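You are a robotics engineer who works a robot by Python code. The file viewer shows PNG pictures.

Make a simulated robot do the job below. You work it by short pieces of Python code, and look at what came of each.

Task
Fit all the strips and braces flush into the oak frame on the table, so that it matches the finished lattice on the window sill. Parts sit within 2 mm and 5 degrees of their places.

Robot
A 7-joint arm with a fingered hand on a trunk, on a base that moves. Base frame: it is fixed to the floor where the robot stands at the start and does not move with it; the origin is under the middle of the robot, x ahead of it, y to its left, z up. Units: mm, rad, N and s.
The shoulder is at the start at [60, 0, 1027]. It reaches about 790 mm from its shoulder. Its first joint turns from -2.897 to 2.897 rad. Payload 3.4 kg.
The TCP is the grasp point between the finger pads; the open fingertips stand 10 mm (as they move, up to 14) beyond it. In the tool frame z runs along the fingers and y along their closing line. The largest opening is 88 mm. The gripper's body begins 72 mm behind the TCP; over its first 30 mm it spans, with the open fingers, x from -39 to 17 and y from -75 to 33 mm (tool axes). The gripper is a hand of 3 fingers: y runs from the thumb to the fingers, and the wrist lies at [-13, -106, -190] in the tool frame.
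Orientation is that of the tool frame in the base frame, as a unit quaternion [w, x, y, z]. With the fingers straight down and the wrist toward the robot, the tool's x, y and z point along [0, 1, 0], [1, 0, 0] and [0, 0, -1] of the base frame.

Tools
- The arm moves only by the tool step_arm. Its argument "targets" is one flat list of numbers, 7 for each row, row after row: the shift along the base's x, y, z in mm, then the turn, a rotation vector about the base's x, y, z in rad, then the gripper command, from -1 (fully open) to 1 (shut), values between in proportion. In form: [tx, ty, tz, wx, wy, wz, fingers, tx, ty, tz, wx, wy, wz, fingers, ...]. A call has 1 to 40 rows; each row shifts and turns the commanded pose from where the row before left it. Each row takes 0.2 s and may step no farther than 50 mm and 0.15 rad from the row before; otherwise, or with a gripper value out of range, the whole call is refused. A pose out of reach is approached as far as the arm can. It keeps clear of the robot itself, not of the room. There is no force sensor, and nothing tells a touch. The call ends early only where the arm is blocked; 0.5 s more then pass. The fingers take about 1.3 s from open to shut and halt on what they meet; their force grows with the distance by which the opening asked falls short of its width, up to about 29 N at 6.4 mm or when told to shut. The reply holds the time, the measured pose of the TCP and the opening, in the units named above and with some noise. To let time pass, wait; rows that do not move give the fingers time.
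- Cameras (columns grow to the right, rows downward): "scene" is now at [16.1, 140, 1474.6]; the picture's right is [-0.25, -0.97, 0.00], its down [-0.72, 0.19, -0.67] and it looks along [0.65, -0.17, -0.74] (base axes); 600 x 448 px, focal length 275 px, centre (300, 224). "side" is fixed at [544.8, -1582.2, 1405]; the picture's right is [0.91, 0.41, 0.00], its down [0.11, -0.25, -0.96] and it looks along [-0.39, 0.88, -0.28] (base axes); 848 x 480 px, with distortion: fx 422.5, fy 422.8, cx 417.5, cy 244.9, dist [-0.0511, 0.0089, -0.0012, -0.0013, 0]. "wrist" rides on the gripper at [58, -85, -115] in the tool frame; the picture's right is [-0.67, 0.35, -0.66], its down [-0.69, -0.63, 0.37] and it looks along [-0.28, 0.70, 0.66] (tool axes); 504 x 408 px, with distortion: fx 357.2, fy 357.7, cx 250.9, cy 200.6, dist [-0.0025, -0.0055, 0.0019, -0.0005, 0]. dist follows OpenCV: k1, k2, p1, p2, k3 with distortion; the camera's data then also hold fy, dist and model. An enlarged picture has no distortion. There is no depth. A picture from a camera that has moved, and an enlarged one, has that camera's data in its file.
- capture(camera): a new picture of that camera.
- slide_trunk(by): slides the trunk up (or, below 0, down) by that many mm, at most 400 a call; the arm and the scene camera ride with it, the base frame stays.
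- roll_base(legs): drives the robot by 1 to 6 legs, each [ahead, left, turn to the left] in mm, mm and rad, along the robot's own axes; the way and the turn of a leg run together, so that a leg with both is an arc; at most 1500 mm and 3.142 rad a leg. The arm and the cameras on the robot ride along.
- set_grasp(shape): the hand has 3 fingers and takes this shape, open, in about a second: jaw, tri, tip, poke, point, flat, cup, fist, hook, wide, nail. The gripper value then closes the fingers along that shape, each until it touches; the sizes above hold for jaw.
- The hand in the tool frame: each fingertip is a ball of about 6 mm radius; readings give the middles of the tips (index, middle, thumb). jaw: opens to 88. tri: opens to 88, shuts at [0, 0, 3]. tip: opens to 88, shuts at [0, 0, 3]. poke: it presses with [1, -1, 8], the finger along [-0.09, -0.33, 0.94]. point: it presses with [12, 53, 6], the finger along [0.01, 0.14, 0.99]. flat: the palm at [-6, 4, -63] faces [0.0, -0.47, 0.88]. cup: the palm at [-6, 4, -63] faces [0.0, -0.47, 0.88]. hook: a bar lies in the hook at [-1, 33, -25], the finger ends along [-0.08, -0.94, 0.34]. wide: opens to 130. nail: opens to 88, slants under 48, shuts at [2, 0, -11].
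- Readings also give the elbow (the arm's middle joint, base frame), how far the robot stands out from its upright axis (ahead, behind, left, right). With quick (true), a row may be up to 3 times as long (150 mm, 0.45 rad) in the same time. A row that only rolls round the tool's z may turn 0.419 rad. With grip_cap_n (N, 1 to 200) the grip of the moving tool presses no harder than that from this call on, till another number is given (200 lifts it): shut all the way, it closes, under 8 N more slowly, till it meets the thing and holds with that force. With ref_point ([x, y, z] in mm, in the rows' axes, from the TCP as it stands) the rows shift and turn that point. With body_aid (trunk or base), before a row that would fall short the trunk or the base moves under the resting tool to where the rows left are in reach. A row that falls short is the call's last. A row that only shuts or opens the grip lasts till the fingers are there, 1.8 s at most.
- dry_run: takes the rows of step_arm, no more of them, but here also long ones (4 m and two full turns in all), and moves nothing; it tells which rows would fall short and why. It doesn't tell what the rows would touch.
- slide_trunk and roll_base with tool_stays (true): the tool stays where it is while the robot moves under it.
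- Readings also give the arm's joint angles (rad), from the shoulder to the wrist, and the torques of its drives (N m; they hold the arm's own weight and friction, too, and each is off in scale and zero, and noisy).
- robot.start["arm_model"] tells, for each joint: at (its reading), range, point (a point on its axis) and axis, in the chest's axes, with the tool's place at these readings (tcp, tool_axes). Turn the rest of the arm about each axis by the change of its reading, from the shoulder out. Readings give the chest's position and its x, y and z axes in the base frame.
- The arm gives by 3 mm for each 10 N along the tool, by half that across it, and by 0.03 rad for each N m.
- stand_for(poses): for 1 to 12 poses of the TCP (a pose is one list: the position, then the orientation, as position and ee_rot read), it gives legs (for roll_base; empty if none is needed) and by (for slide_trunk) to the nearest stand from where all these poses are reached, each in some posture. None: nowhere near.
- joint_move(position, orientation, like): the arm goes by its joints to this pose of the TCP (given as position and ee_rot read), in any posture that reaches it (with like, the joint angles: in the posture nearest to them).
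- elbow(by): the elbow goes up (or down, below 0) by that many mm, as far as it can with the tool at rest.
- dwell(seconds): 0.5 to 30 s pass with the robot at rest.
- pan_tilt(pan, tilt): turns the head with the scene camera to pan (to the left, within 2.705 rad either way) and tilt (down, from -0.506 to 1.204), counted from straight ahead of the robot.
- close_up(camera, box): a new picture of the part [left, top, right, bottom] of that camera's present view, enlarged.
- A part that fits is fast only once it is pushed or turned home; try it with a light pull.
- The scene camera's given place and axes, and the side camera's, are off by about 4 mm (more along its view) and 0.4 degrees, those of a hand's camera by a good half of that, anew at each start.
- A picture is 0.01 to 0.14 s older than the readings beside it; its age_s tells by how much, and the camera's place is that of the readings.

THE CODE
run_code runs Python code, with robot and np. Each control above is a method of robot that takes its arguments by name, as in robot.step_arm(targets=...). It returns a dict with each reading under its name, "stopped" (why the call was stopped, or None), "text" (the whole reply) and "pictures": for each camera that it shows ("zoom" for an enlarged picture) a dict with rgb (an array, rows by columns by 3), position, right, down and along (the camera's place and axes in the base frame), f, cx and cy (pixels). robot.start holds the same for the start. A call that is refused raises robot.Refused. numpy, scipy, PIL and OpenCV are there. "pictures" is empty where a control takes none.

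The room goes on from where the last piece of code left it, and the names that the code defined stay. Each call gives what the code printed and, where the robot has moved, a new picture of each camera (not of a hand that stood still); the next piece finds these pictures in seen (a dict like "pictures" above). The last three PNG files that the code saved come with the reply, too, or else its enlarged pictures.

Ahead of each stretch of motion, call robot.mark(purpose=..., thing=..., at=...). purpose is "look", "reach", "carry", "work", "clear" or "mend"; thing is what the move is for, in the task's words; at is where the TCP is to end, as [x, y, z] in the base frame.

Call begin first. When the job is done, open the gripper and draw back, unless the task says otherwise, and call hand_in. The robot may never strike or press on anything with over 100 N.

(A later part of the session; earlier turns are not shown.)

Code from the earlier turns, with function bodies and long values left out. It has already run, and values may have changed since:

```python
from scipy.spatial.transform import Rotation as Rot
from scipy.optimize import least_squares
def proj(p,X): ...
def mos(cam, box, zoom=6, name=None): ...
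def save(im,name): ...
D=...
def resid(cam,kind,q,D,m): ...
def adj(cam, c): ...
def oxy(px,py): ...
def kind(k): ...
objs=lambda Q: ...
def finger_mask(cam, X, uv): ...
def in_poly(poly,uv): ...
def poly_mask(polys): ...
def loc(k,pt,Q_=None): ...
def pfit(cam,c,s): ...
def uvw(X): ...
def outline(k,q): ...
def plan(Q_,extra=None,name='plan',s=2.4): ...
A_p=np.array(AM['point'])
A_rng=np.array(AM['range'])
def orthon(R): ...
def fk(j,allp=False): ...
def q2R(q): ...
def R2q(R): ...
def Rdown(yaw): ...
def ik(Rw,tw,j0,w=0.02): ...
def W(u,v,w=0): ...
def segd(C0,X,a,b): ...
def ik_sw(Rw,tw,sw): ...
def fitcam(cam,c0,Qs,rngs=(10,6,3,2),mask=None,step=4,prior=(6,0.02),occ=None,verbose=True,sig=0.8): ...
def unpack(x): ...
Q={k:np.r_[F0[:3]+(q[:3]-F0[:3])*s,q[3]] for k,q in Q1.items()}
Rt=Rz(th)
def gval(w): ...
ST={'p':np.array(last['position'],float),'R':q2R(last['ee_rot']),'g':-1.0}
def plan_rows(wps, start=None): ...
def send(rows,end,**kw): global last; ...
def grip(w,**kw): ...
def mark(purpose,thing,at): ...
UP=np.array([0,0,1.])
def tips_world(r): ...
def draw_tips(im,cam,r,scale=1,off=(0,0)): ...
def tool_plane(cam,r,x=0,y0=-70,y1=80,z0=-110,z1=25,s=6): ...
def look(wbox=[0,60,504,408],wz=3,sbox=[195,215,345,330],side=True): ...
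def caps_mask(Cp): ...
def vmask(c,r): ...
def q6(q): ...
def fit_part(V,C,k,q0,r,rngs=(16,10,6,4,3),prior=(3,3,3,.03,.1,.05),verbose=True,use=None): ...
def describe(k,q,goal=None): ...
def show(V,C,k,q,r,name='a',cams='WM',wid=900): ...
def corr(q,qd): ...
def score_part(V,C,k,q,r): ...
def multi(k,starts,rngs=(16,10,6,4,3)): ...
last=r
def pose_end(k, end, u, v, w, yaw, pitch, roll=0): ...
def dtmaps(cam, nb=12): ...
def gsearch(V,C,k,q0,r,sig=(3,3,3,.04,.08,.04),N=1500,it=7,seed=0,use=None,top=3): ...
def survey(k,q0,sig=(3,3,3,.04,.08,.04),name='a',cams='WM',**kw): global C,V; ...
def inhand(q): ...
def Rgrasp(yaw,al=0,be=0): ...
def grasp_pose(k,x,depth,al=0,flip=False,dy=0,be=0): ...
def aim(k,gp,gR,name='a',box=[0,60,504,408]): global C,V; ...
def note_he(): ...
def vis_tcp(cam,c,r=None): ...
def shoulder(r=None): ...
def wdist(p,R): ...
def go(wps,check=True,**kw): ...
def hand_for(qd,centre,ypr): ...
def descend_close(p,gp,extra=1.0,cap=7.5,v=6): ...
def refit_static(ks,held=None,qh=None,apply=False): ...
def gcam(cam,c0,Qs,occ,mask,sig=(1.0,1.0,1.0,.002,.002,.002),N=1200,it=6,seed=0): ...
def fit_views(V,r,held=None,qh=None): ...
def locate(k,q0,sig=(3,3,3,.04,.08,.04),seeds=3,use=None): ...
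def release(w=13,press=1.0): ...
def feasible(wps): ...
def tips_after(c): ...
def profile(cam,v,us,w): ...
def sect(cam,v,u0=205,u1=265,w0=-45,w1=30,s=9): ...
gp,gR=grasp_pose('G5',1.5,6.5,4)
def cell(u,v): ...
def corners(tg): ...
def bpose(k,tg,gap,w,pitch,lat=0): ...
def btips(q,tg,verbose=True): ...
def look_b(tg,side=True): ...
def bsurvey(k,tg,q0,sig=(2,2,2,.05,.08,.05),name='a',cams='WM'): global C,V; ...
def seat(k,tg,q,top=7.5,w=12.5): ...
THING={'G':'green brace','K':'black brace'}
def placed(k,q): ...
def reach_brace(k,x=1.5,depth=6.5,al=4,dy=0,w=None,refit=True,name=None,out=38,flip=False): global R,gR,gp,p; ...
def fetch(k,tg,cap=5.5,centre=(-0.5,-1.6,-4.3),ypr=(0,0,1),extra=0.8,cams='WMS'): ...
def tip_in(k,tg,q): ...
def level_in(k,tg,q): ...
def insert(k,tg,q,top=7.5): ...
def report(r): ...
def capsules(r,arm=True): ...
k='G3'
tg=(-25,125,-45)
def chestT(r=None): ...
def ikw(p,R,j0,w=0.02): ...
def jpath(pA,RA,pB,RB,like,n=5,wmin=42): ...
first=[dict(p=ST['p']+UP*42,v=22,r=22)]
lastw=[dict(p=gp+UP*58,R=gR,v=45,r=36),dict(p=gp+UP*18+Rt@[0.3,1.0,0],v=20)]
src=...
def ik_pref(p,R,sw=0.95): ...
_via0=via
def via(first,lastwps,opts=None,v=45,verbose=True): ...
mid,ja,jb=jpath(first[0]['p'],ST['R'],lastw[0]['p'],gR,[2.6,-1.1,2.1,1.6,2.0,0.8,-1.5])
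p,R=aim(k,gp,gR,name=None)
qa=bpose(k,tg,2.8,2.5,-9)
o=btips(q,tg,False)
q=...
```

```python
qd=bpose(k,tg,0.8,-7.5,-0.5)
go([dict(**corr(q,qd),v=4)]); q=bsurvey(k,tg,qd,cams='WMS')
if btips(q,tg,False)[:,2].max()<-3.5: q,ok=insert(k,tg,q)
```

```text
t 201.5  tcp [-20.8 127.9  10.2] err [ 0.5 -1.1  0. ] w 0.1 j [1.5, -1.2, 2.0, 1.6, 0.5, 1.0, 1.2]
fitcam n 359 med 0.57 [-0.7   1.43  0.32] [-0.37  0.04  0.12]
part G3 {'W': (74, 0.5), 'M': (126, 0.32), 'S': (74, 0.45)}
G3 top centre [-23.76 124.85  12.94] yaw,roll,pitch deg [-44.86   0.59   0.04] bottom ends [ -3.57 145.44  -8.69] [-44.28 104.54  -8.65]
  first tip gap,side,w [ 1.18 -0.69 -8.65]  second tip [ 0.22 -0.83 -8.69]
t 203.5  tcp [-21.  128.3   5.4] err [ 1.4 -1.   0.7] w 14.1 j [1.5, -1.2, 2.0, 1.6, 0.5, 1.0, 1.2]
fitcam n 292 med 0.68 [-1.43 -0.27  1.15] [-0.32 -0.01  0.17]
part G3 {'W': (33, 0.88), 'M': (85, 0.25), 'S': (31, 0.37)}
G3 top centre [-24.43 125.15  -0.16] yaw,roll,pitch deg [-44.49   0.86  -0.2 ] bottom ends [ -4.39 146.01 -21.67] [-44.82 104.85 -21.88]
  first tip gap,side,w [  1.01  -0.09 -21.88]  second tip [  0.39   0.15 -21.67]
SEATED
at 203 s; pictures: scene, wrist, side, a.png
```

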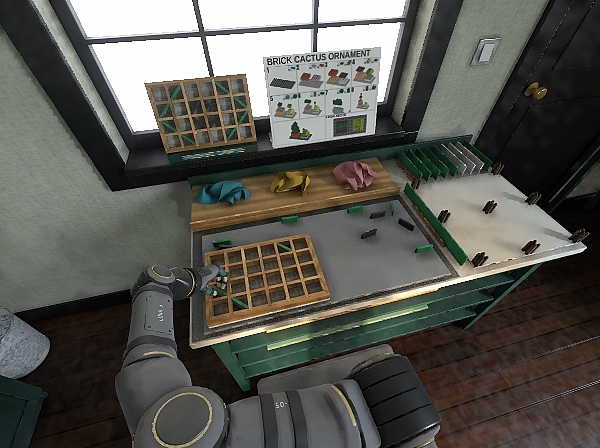

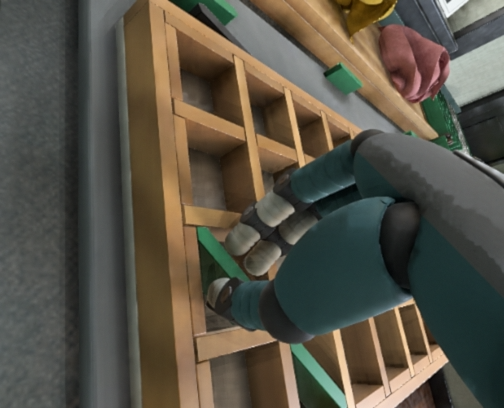

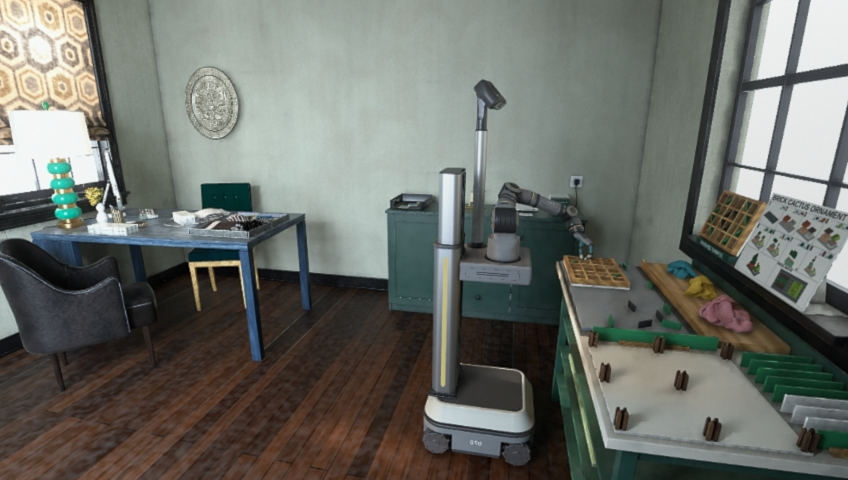

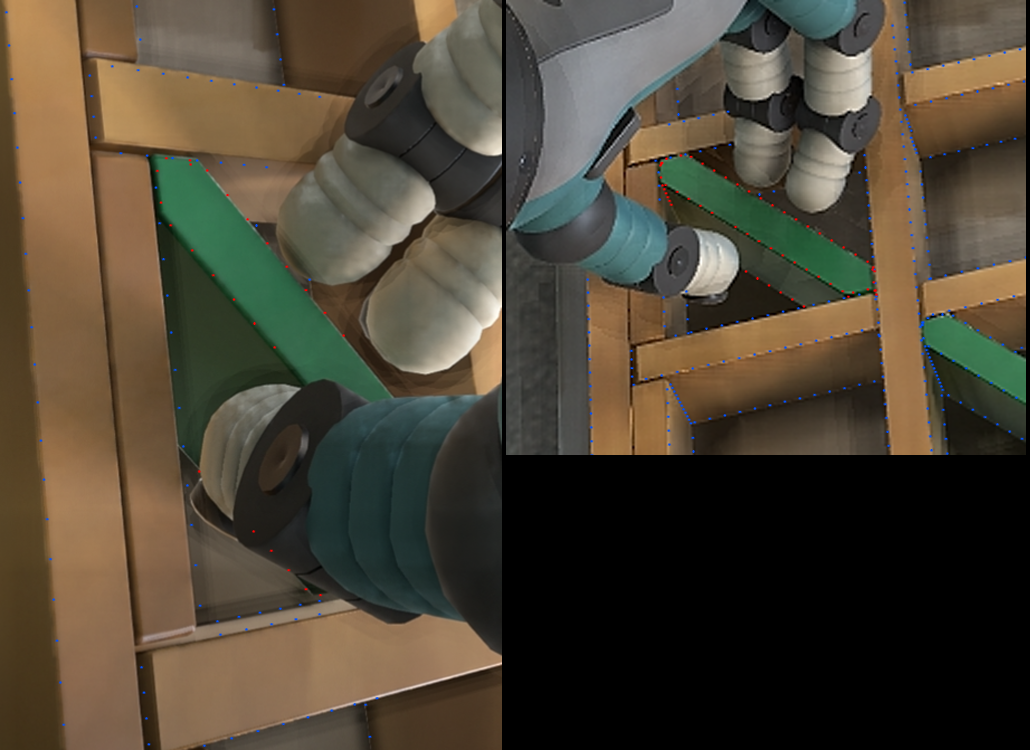

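```python
import inspect, os
import re
src={}
for i in range(1,15):
    t=open(f'lib{i}.py').read()
    for m in re.finditer(r'^def (\w+)\(.*?(?=^\S|\Z)',t,flags=re.S|re.M):
        src[m.group(1)]=m.group(0)
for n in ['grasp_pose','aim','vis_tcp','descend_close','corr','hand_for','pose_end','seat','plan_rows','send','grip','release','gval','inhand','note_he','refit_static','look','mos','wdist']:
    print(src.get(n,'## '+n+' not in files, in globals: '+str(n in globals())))
```

```text
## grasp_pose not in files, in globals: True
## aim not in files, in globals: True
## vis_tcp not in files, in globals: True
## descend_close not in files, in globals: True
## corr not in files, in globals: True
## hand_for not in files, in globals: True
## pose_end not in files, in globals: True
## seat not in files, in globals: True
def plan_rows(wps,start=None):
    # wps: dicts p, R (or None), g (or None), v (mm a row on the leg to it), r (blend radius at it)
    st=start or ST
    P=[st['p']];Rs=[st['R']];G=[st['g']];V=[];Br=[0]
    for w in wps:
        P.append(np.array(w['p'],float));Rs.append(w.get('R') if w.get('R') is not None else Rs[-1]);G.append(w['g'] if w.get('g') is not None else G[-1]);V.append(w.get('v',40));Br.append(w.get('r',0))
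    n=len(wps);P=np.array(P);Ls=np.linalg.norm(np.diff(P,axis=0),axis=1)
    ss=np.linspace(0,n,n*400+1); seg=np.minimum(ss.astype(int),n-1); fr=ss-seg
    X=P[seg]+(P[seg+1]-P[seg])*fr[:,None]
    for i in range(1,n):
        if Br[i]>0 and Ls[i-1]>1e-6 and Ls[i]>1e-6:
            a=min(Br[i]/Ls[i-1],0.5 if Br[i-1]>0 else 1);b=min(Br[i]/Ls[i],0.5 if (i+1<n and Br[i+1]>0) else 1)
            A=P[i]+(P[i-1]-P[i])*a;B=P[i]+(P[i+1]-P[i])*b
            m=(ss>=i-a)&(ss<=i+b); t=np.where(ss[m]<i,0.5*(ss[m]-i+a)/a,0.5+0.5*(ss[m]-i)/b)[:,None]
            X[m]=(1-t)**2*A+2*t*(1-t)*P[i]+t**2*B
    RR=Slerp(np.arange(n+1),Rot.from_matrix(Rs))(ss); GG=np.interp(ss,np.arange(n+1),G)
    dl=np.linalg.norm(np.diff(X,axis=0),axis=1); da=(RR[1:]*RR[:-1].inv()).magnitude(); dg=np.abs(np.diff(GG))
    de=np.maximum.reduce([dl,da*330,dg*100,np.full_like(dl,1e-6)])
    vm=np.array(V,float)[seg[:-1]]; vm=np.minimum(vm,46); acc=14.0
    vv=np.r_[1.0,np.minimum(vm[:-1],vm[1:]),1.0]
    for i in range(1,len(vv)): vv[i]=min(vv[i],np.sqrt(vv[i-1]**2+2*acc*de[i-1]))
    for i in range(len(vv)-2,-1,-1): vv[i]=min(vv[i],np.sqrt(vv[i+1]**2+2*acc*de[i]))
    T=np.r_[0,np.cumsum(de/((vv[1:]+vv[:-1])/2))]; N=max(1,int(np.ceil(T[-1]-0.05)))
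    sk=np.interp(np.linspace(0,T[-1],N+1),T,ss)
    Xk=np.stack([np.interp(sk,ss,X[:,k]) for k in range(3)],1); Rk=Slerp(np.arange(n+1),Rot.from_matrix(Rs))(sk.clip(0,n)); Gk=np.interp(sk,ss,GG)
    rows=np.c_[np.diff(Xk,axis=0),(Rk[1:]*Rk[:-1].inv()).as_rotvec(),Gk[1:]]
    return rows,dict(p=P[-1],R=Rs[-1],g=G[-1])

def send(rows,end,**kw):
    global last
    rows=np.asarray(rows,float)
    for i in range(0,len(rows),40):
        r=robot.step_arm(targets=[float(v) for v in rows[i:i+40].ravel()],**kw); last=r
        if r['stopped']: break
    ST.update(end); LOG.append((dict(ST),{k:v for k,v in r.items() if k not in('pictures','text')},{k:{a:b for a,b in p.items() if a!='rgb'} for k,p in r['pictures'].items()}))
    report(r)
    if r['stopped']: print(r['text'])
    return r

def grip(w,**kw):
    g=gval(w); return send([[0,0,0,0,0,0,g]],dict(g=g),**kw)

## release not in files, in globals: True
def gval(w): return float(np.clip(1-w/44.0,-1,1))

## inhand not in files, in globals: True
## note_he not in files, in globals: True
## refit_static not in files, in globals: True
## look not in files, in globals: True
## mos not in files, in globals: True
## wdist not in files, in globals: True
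at 203 s; pictures: none, as the robot has not moved
```

```python
r=robot.capture(camera='scene'); s=r['pictures']['scene']
a=proj(s,W(260,220,0)); b=proj(s,W(-180,-560,0)); print(a,b)
m=mos('scene',[120,90,480,330],3)
save(m['rgb'],'a')
for k,q in Q.items(): print(k,uvw(q).round(1),np.degrees(q[3]-Q['F'][3]).round(1))
```

```text
[184.71 219.83] [475.65 282.67]
L1 [49.9  0.1 -0.1] 0.0
L2 [-0.   0.  -0.1] 0.0
L3 [-49.6   0.5  -0.1] 0.0
S1 [  0.1 100.2  -0.1] -90.0
S2 [  0.2 -50.2  -0.1] -90.0
S3 [   0.1 -100.1   -0.1] -90.0
S4 [ 0.1  0.2 -0.1] -90.0
S5 [ 0.1 50.2 -0.1] -90.0
G1 [152.9 109.9  -8. ] -0.1
G2 [ 198.3 -120.3   -8. ] -3.3
G3 [-24.4 125.1  -0.1] -44.5
G4 [-74.4  75.   -0.1] -44.1
G5 [ 74.6 -75.1  -0.1] -44.8
G6 [ 189.  -354.2   -8. ] -0.0
G7 [ 162.9 -484.7   -8. ] -109.3
G8 [ -25.2 -496.9   -8. ] -1.8
K1 [126.6  92.8  -8. ] -21.4
K2 [ 144.9 -421.9   -8. ] 1.2
K3 [  72.6 -356.1   -8. ] 8.9
K4 [  80.  -493.5   -8. ] -60.4
F [0. 0. 0.] 0.0
at 203 s; pictures: a.png
```

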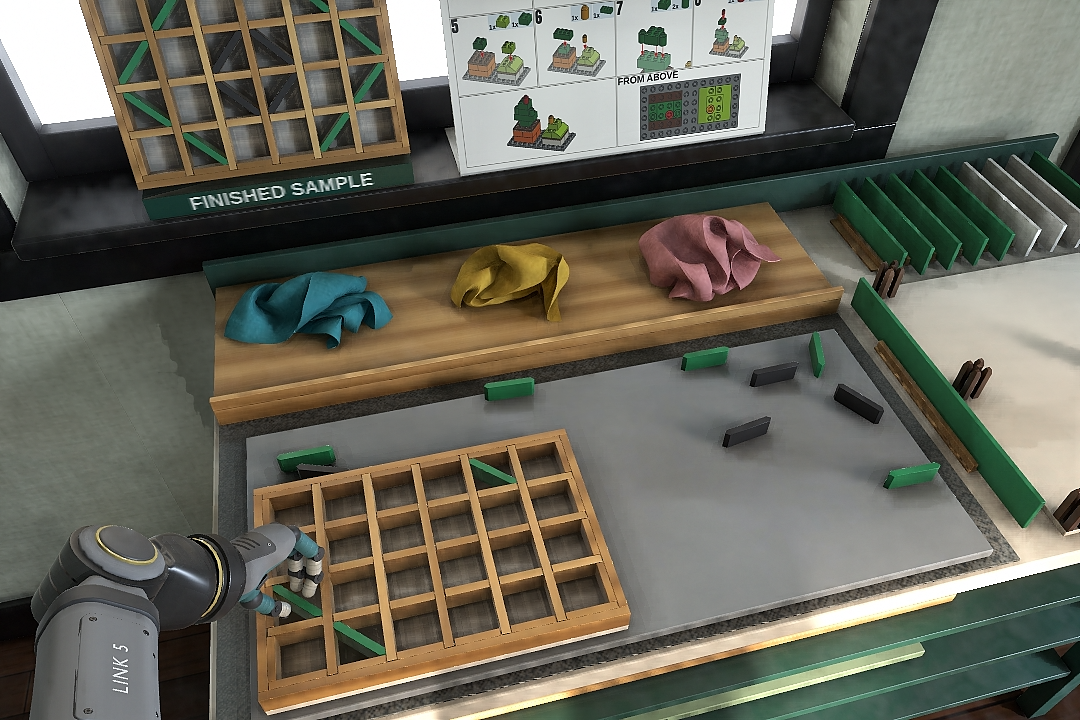

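```python
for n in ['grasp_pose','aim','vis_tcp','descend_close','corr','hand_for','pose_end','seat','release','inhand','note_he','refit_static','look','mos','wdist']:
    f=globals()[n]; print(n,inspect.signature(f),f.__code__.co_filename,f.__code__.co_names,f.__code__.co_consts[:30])
print(os.listdir('.'))
m=mos('scene',[140,30,280,170],6); save(m['rgb'],'a')
```

```text
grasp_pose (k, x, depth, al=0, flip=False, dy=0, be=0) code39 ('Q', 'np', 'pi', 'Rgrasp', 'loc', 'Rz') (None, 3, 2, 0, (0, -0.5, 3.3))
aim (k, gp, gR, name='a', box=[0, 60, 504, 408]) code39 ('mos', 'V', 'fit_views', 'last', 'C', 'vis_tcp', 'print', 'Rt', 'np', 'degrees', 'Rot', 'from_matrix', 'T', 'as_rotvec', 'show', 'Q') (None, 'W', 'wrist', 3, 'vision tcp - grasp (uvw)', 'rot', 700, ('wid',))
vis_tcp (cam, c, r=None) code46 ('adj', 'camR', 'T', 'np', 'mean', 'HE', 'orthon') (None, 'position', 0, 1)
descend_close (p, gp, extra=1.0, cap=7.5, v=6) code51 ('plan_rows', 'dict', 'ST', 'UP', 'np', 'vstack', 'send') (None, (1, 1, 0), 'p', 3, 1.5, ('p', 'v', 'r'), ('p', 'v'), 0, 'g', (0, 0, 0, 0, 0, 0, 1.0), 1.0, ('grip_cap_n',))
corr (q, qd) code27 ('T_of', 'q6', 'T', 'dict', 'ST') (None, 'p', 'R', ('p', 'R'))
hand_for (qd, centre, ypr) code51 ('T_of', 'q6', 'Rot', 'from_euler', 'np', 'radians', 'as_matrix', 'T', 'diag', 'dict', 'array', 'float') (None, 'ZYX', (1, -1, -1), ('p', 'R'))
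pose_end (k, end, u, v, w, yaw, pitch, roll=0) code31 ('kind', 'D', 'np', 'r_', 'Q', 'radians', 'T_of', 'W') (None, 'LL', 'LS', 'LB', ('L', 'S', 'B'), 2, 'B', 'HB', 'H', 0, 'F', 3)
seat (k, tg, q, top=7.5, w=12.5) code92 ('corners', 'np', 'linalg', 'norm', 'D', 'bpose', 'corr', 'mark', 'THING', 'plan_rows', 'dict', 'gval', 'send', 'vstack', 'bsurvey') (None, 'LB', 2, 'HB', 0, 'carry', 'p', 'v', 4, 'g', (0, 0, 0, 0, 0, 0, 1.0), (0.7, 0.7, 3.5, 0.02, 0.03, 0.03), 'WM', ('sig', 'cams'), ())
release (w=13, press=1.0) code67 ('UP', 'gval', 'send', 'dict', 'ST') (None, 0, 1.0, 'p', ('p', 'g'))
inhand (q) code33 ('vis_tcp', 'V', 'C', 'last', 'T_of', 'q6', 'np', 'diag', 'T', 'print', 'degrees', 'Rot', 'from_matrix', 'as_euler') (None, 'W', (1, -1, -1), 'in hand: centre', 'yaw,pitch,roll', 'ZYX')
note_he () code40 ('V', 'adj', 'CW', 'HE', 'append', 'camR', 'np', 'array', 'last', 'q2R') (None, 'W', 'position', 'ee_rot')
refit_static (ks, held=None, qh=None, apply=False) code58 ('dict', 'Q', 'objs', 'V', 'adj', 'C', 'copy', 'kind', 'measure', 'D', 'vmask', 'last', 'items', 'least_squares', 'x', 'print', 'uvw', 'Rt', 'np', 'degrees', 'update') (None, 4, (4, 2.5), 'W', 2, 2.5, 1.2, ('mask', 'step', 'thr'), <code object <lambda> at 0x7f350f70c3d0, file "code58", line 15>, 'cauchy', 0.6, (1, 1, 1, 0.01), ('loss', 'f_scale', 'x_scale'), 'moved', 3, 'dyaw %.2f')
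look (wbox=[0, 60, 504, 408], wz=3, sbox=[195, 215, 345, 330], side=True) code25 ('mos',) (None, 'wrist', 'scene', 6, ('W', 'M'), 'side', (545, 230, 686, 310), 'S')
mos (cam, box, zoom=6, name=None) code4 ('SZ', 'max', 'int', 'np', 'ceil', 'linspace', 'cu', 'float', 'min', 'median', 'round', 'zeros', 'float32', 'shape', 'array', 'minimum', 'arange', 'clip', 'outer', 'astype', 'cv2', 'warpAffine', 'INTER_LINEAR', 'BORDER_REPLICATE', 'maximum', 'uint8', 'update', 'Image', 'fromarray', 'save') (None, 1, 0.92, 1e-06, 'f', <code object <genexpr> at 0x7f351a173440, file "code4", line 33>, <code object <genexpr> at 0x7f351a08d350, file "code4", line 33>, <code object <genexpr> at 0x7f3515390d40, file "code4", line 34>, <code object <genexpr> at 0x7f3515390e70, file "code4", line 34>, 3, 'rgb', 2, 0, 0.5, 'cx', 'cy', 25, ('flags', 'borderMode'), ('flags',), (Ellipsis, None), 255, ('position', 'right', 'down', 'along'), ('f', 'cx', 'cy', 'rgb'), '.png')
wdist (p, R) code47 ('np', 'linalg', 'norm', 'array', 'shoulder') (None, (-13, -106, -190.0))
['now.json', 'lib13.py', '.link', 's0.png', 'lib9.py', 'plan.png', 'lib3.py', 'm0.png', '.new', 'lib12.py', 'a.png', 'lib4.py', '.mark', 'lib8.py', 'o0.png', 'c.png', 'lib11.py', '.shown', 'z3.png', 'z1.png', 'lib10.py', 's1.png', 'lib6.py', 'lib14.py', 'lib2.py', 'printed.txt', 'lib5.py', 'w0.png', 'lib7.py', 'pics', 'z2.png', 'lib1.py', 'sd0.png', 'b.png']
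at 203 s; pictures: a.png
```

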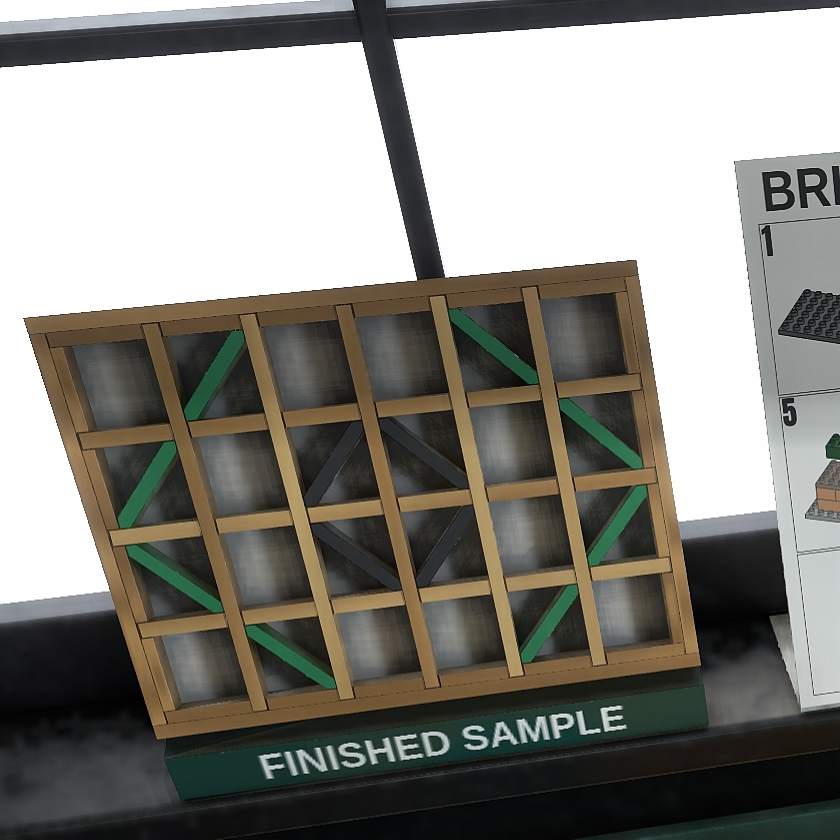

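```python
def fetch(k,tg,cap=5.5,centre=(-0.5,-1.6,-4.3),ypr=(0,0,1),extra=0.8,cams='WMS',hover=6.5):
    if p is not None:
        r=descend_close(p,gp,extra=extra,cap=cap)
    assert 0.3<last['width']<8.5, 'no hold'
    qd=bpose(k,tg,2.8,hover,-8); c=hand_for(qd,centre,ypr); mark('carry',THING[k[0]],c['p'])
    first=[dict(p=ST['p']+UP*54,v=18,r=20)]; lastw=[dict(p=c['p']+UP*13,R=c['R'],v=42,r=13),dict(p=c['p'],v=10)]
    far=np.linalg.norm(c['p']-ST['p'])>170
    wps=via(first,lastw,opts=[(f,al,du) for du in(0,35,70) for al in(-8,0,-16) for f in(0.5,0.7,0.3)]) if (far or not feasible(first+lastw)[0]) else first+lastw
    go(wps); q=bsurvey(k,tg,qd,sig=(3,3,3,.07,.1,.05),cams=cams); inhand(q); return q
k='G1'; tg=(25,125,45)
reach_brace(k,x=17.5,depth=5.5,al=0,dy=0.3,name='a')
refit_static(['G1','K1'])
```

```text
joint arc 1.0 [ 2.  -1.2  2.   1.2  1.   0.7  0.1] tilt 8
t 206.3  tcp [153.7 128.8   8.7] err [-0.4  0.4  0.9] w 12.7 j [2.2, -1.1, 2.3, 1.2, 0.6, 0.5, 0.3]
fitcam n 200 med 0.58 [-2.06 -0.26 -0.27] [-0.06  0.13 -0.04]
vision tcp - grasp (uvw) [ 0.37  1.04 18.64] rot [-0.38  0.02 -0.48]
G1 [153.21 110.04  -8.04] moved [ 0.28  0.09 -0.04] dyaw 0.66
K1 [126.54  92.51  -8.09] moved [-0.08 -0.27 -0.09] dyaw -0.18
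at 206 s; pictures: scene, wrist, side, a.png
```

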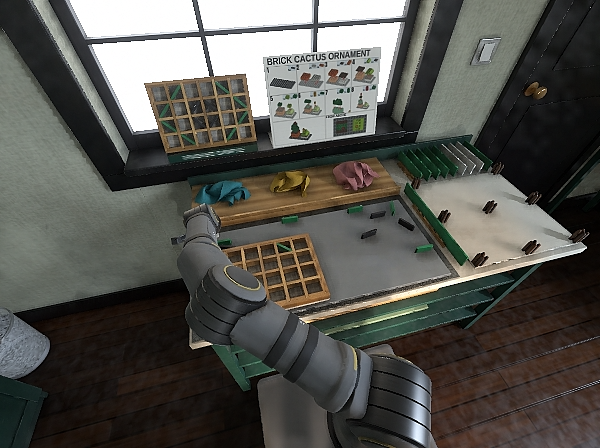

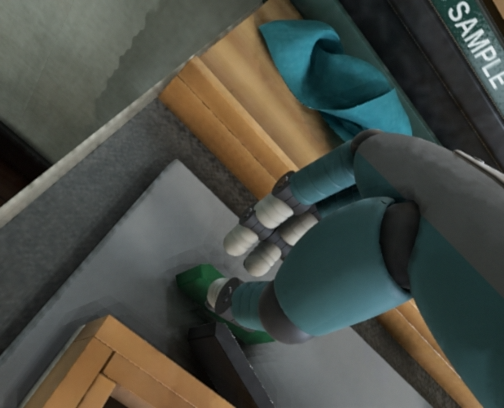

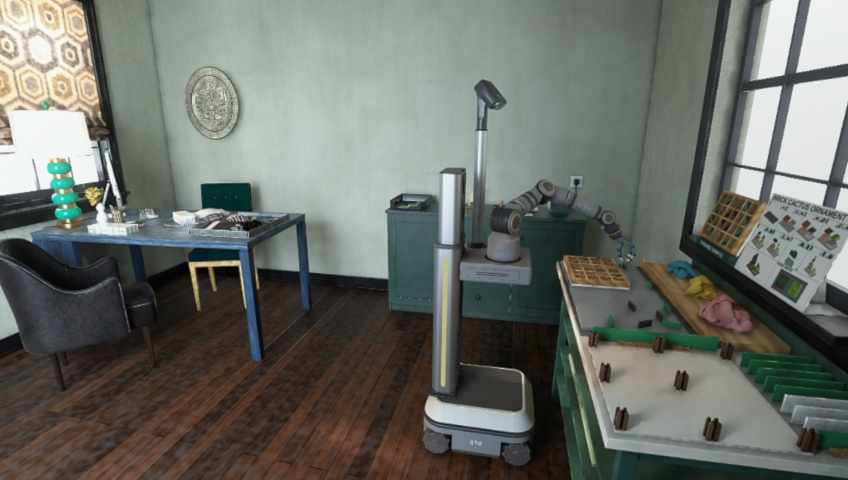

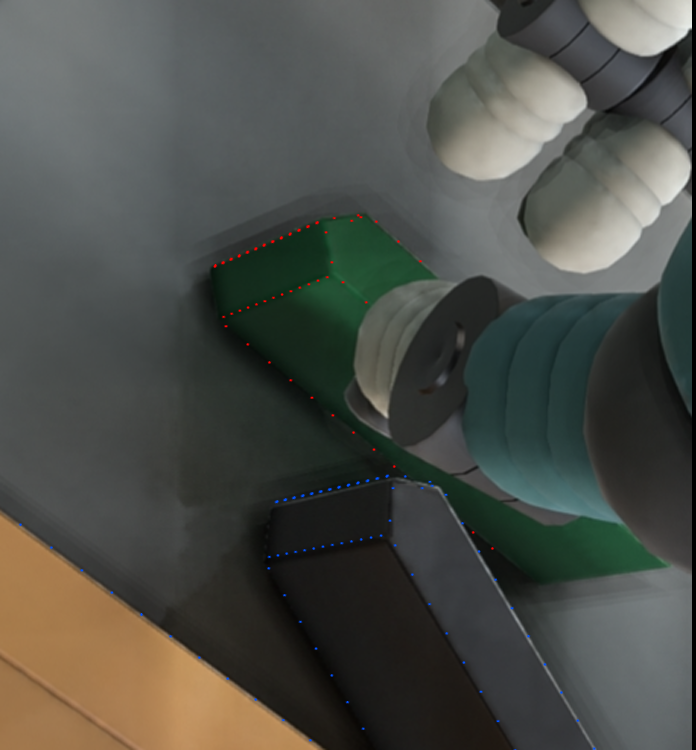

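```python
gp=gp+Rt@[0.1,0.1,0]
q=fetch(k,tg,centre=(-16.5,-1.6,-3.3))
```

```text
t 208.6  tcp [153.8 127.3 -10.7] err [-0.  -0.2  1. ] w 3.4 j [2.2, -1.2, 2.3, 1.2, 0.7, 0.5, 0.3]
t 211.9  tcp [ 16.2 136.7  31.2] err [ 1.  -0.6  0.2] w 2.3 j [2.1, -0.7, 2.5, 1.9, 1.6, 0.6, -1.5]
fitcam n 270 med 0.49 [-2.09 -1.07  0.69] [-0.16 -0.12  0.15]
part G1 {'W': (76, 0.33), 'S': (132, 0.33)}
G1 top centre [ 28.31 123.59  31.8 ] yaw,roll,pitch deg [43.58  2.19 -8.8 ] bottom ends [  5.78 146.08  14.87] [ 45.09 104.76   6.04]
  first tip gap,side,w [1.01 0.21 6.04]  second tip [ 1.33 -1.18 14.87]
in hand: centre [-16.49  -2.7   -4.89] yaw,pitch,roll [-0.9  -0.82  2.7 ]
at 212 s; pictures: scene, wrist, side, a.png
```

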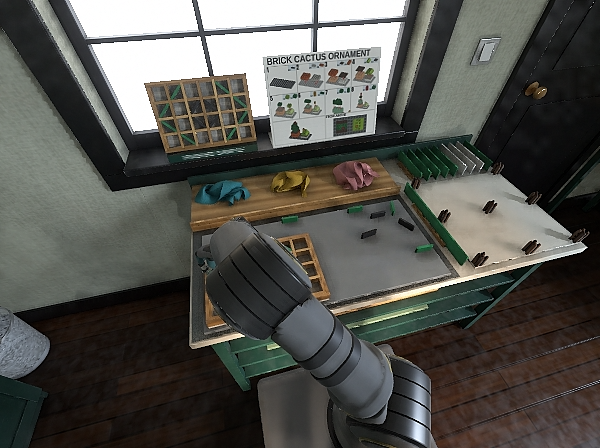

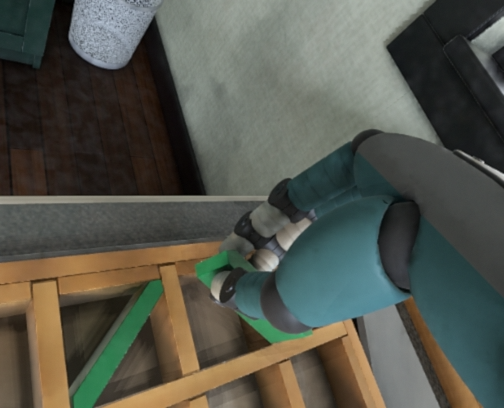

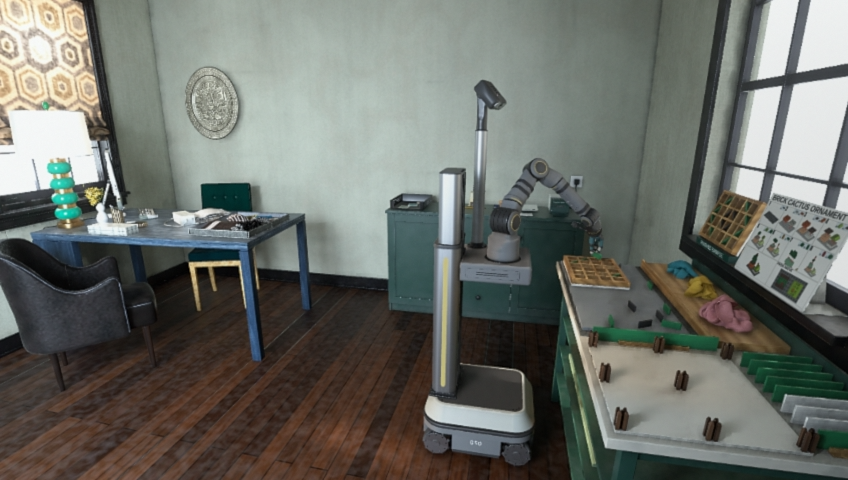

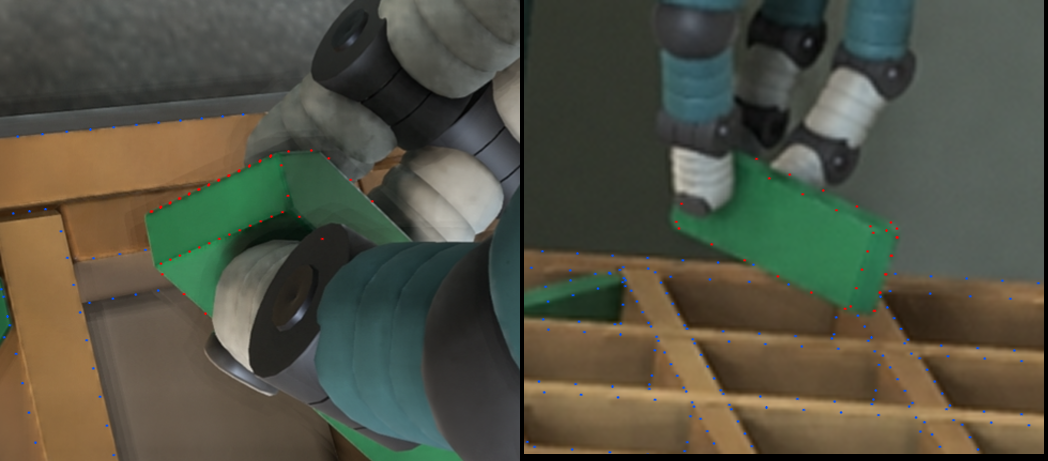

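```python
q=tip_in(k,tg,q); o=btips(q,tg,False); inhand(q)
if o[0,2]<-2 and abs(o[1,1])<1.0 and o[0,0]<1.6:
    q=level_in(k,tg,q); inhand(q)
```

```text
t 213.9  tcp [ 12.8 134.5  20.6] err [-1.3 -1.8  0.5] w 1.6 j [2.0, -0.8, 2.3, 1.9, 1.8, 0.8, -1.6]
fitcam n 297 med 0.65 [-2.77 -0.78  1.44] [ 0.01 -0.1  -0.1 ]
part G1 {'W': (78, 0.56), 'S': (129, 0.24)}
G1 top centre [ 24.64 122.42  21.38] yaw,roll,pitch deg [48.27 -2.71 -7.65] bottom ends [  1.83 144.13   3.82] [ 44.51 106.06  -3.86]
  first tip gap,side,w [ 2.33 -0.3  -3.86]  second tip [-0.08  2.98  3.82]
in hand: centre [-16.28  -3.14  -5.31] yaw,pitch,roll [ 1.78 -0.6   0.51]
at 214 s; pictures: scene, wrist, side, a.png
```

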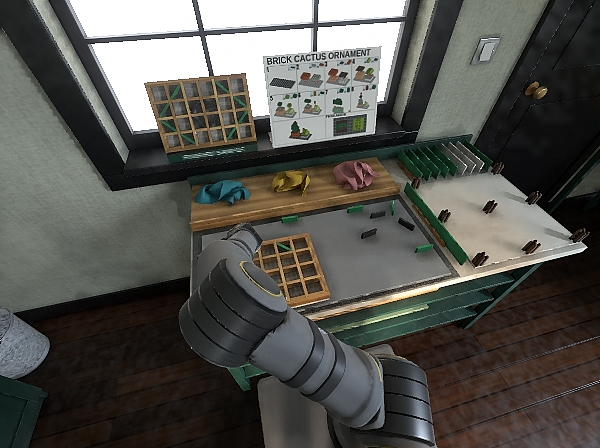

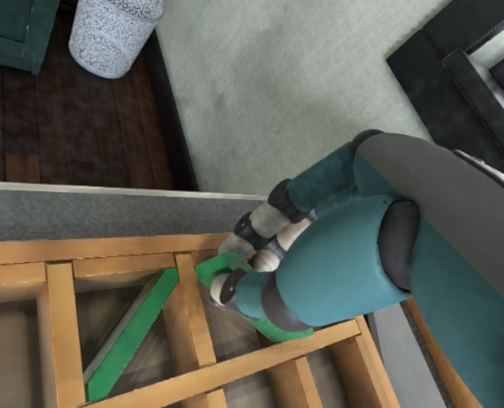

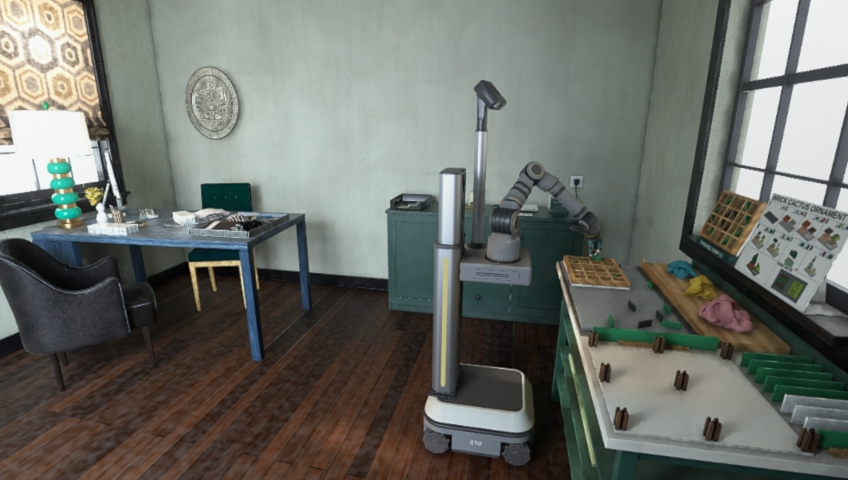

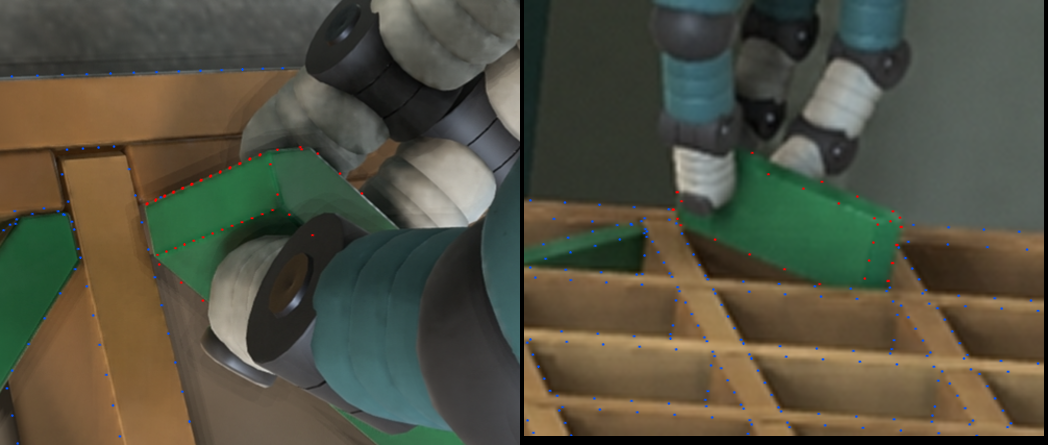

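```python
qd=bpose(k,tg,0.7,-4.2,-6.2)
go([dict(**corr(q,qd),v=3)]); q=bsurvey(k,tg,qd,cams='WMS'); o=btips(q,tg,False); inhand(q)
if o[0,2]<-2 and abs(o[1,1])<1.0 and o[0,0]<1.7:
    q=level_in(k,tg,q); inhand(q)
```

```text
t 216.1  tcp [ 17.  135.9  20.5] err [ 0.1 -1.8  1.9] w 1.6 j [1.9, -0.8, 2.2, 1.9, 1.7, 0.7, -1.5]
fitcam n 226 med 0.47 [-2.18 -0.7   1.72] [-0.21 -0.19 -0.  ]
part G1 {'W': (75, 0.55), 'S': (111, 0.42)}
G1 top centre [ 28.07 123.54  20.54] yaw,roll,pitch deg [43.1   0.67 -6.88] bottom ends [  6.54 146.17   2.54] [ 45.68 104.34  -4.37]
  first tip gap,side,w [ 0.29  0.09 -4.37]  second tip [ 1.8  -1.79  2.54]
in hand: centre [-16.4   -3.16  -4.61] yaw,pitch,roll [-0.05 -1.26  0.9 ]
at 216 s; pictures: scene, wrist, side, a.png
```

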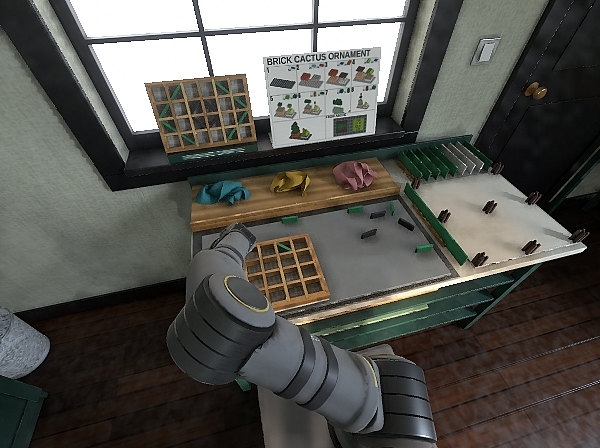

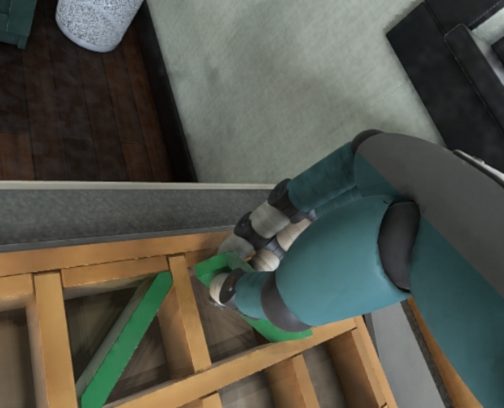

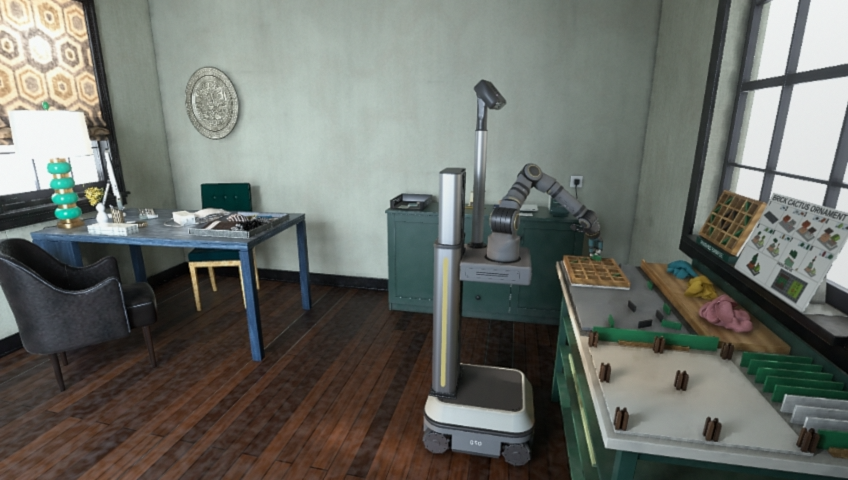

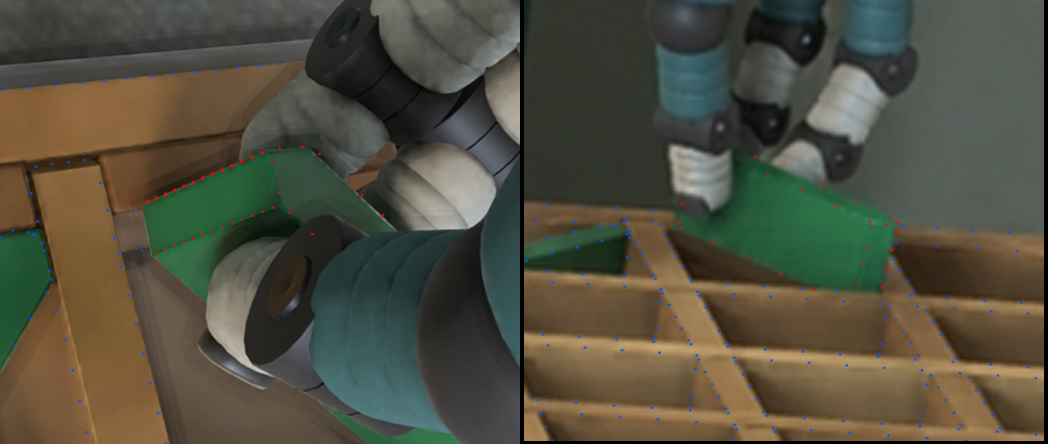

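```python
q=level_in(k,tg,q); inhand(q)
```

```text
t 218.6  tcp [ 13.5 135.6  13. ] err [-0.7 -2.5 -0.5] w 1.6 j [1.8, -0.8, 2.2, 1.9, 1.8, 0.7, -1.6]
fitcam n 258 med 0.66 [-2.62 -0.57  1.71] [-0.19  0.01  0.12]
part G1 {'W': (69, 0.55), 'S': (101, 0.24)}
G1 top centre [ 25.22 124.23  17.21] yaw,roll,pitch deg [45.01 -0.78  0.57] bottom ends [  5.17 144.68  -4.69] [ 45.98 103.89  -4.12]
  first tip gap,side,w [-0.24  0.2  -4.12]  second tip [ 1.89  0.23 -4.69]
in hand: centre [-16.44  -3.01  -5.25] yaw,pitch,roll [0.54 0.59 0.25]
at 219 s; pictures: scene, wrist, side, a.png
```

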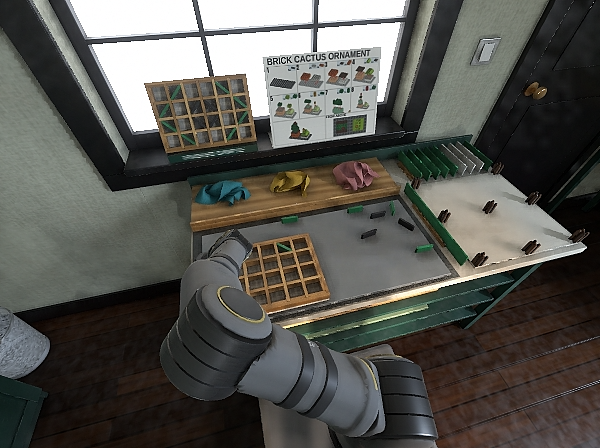

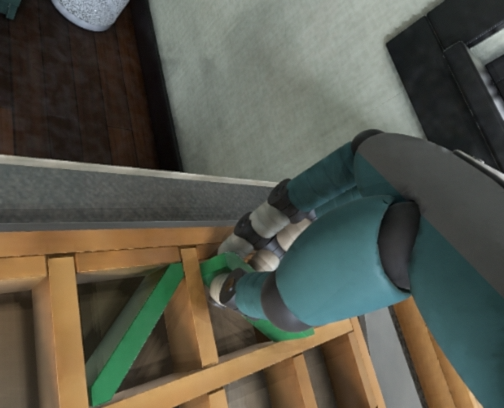

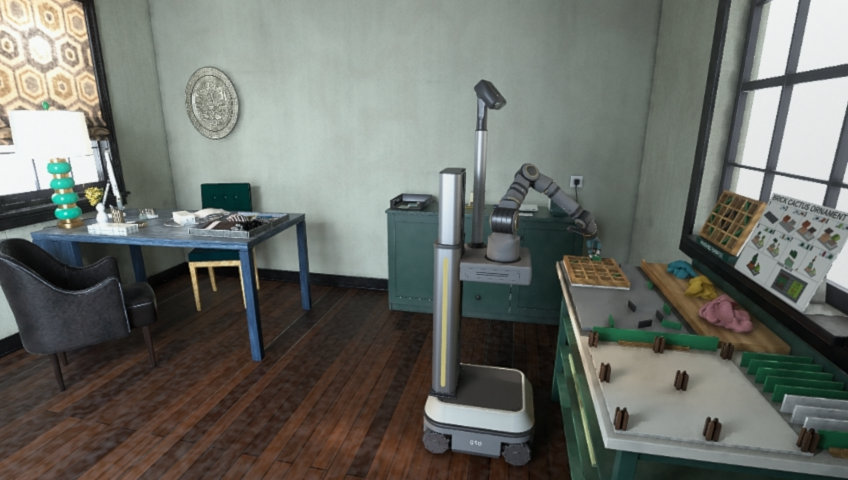

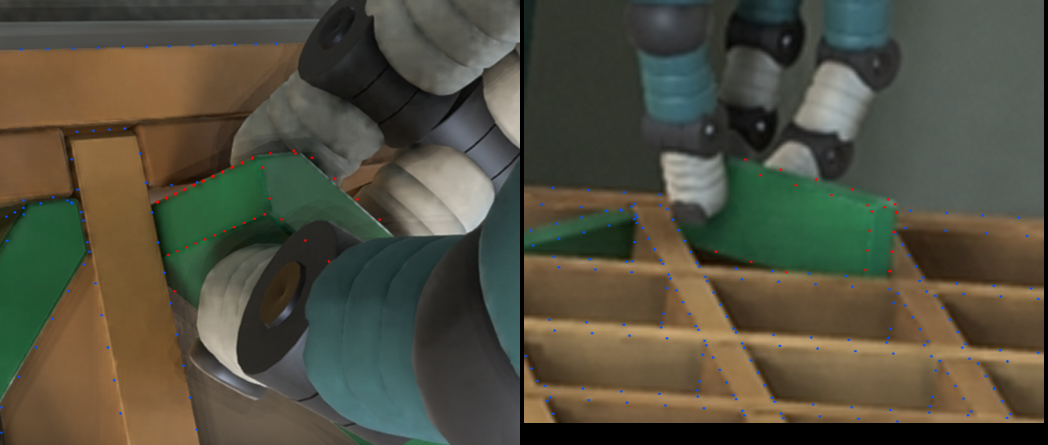

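```python
q,ok=insert(k,tg,q,top=13.8)
```

```text
t 220.4  tcp [ 14.1 138.   11.1] err [ 0.1 -1.1  0.8] w 11.8 j [1.8, -0.8, 2.2, 1.9, 1.8, 0.7, -1.5]
fitcam n 241 med 0.47 [-4.11 -3.69  2.37] [-0.46 -0.11 -0.06]
part G1 {'W': (21, 0.8), 'S': (41, 0.08)}
G1 top centre [ 25.13 125.7   -0.41] yaw,roll,pitch deg [47.22 -1.12 -0.61] bottom ends [  4.07 145.76 -21.71] [ 46.42 106.57 -22.33]
  first tip gap,side,w [  1.34  -2.01 -22.33]  second tip [  0.35   0.25 -21.71]
SEATED
at 220 s; pictures: scene, wrist, side, a.png
```

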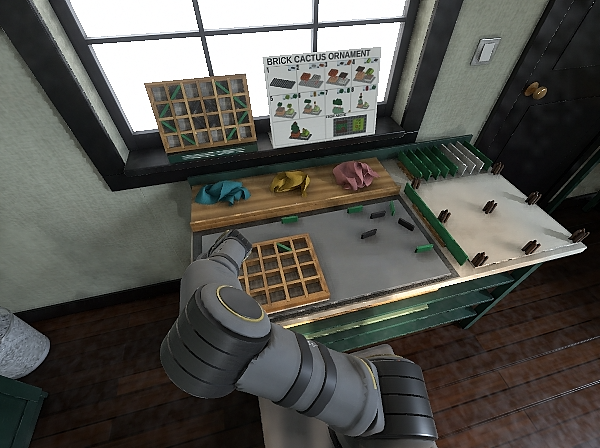

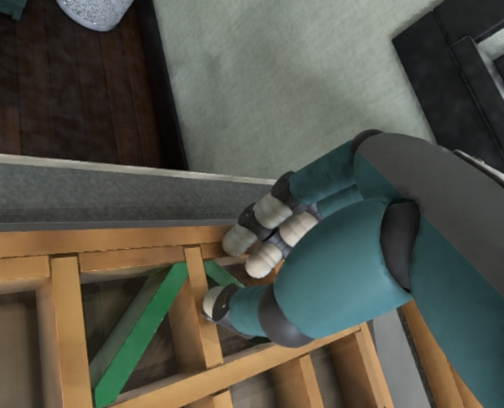

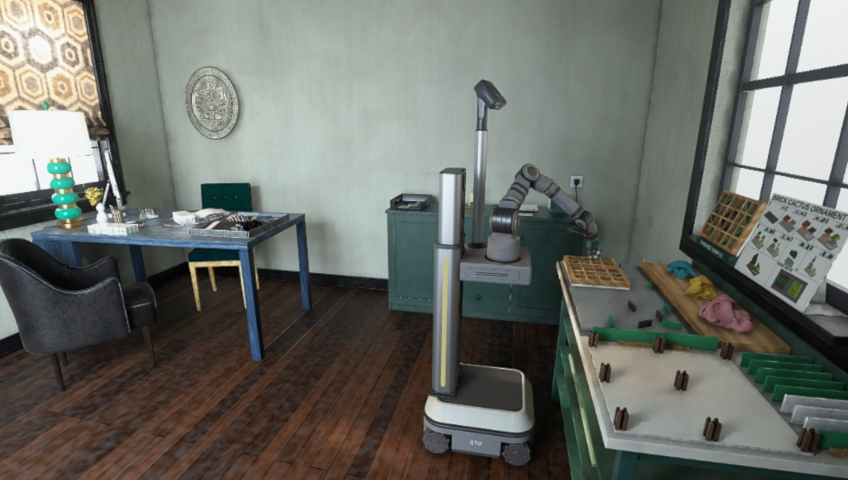

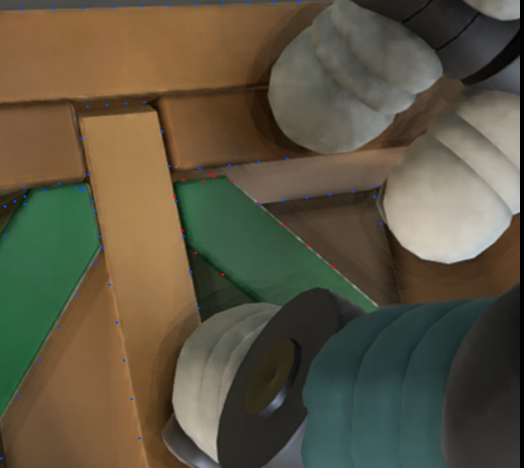

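```python
def nominal(k,tg):
    q=bpose(k,tg,(np.linalg.norm(corners(tg)[1]-corners(tg)[0])-D['LB'])/2,-D['HB']-0.12,0); Q[k]=np.r_[q[:2],Q['F'][2]-0.12,q[3]]
nominal('G1',tg); print(uvw(Q['G1']),D)
Q['K1'][:2]=W(126.55,92.6,0)[:2]
k='K1'; tg=(-25,25,-45)
gp_,gR_=grasp_pose(k,18,5.7,-10,dy=0.7)
T=np.array(last['fingertips']); print(T)
for t in T: print(uvw(gp_+gR_@t))
```

```text
[ 24.97 125.19  -0.12] {'p': 50.0, 't': 8.12389389863058, 'H': 21.516196850164768, 'nw': 8.767383375645107, 'LL': 304.82948947968043, 'LS': 204.86546607495578, 'LB': 57.70340966985201, 'tb': 7.684726903392936, 'HB': 21.614938540325006, 'tipw': 0.12864220612954938, 'wall': 8.0, 'FL': 322.0962460517357, 'FW': 221.69025469497797, 'rail': 6.867229453214732, 'HF': 21.67720999581271, 'sw': 8.68922836119978}
[[  4.7  12.4   3.1]
 [-10.1  11.3   2.5]
 [ -1.  -15.7   3.5]]
[147.35 108.83 -15.75]
[141.03  95.41 -14.97]
[119.44 113.65 -11.26]
at 220 s; pictures: none, as the robot has not moved
```

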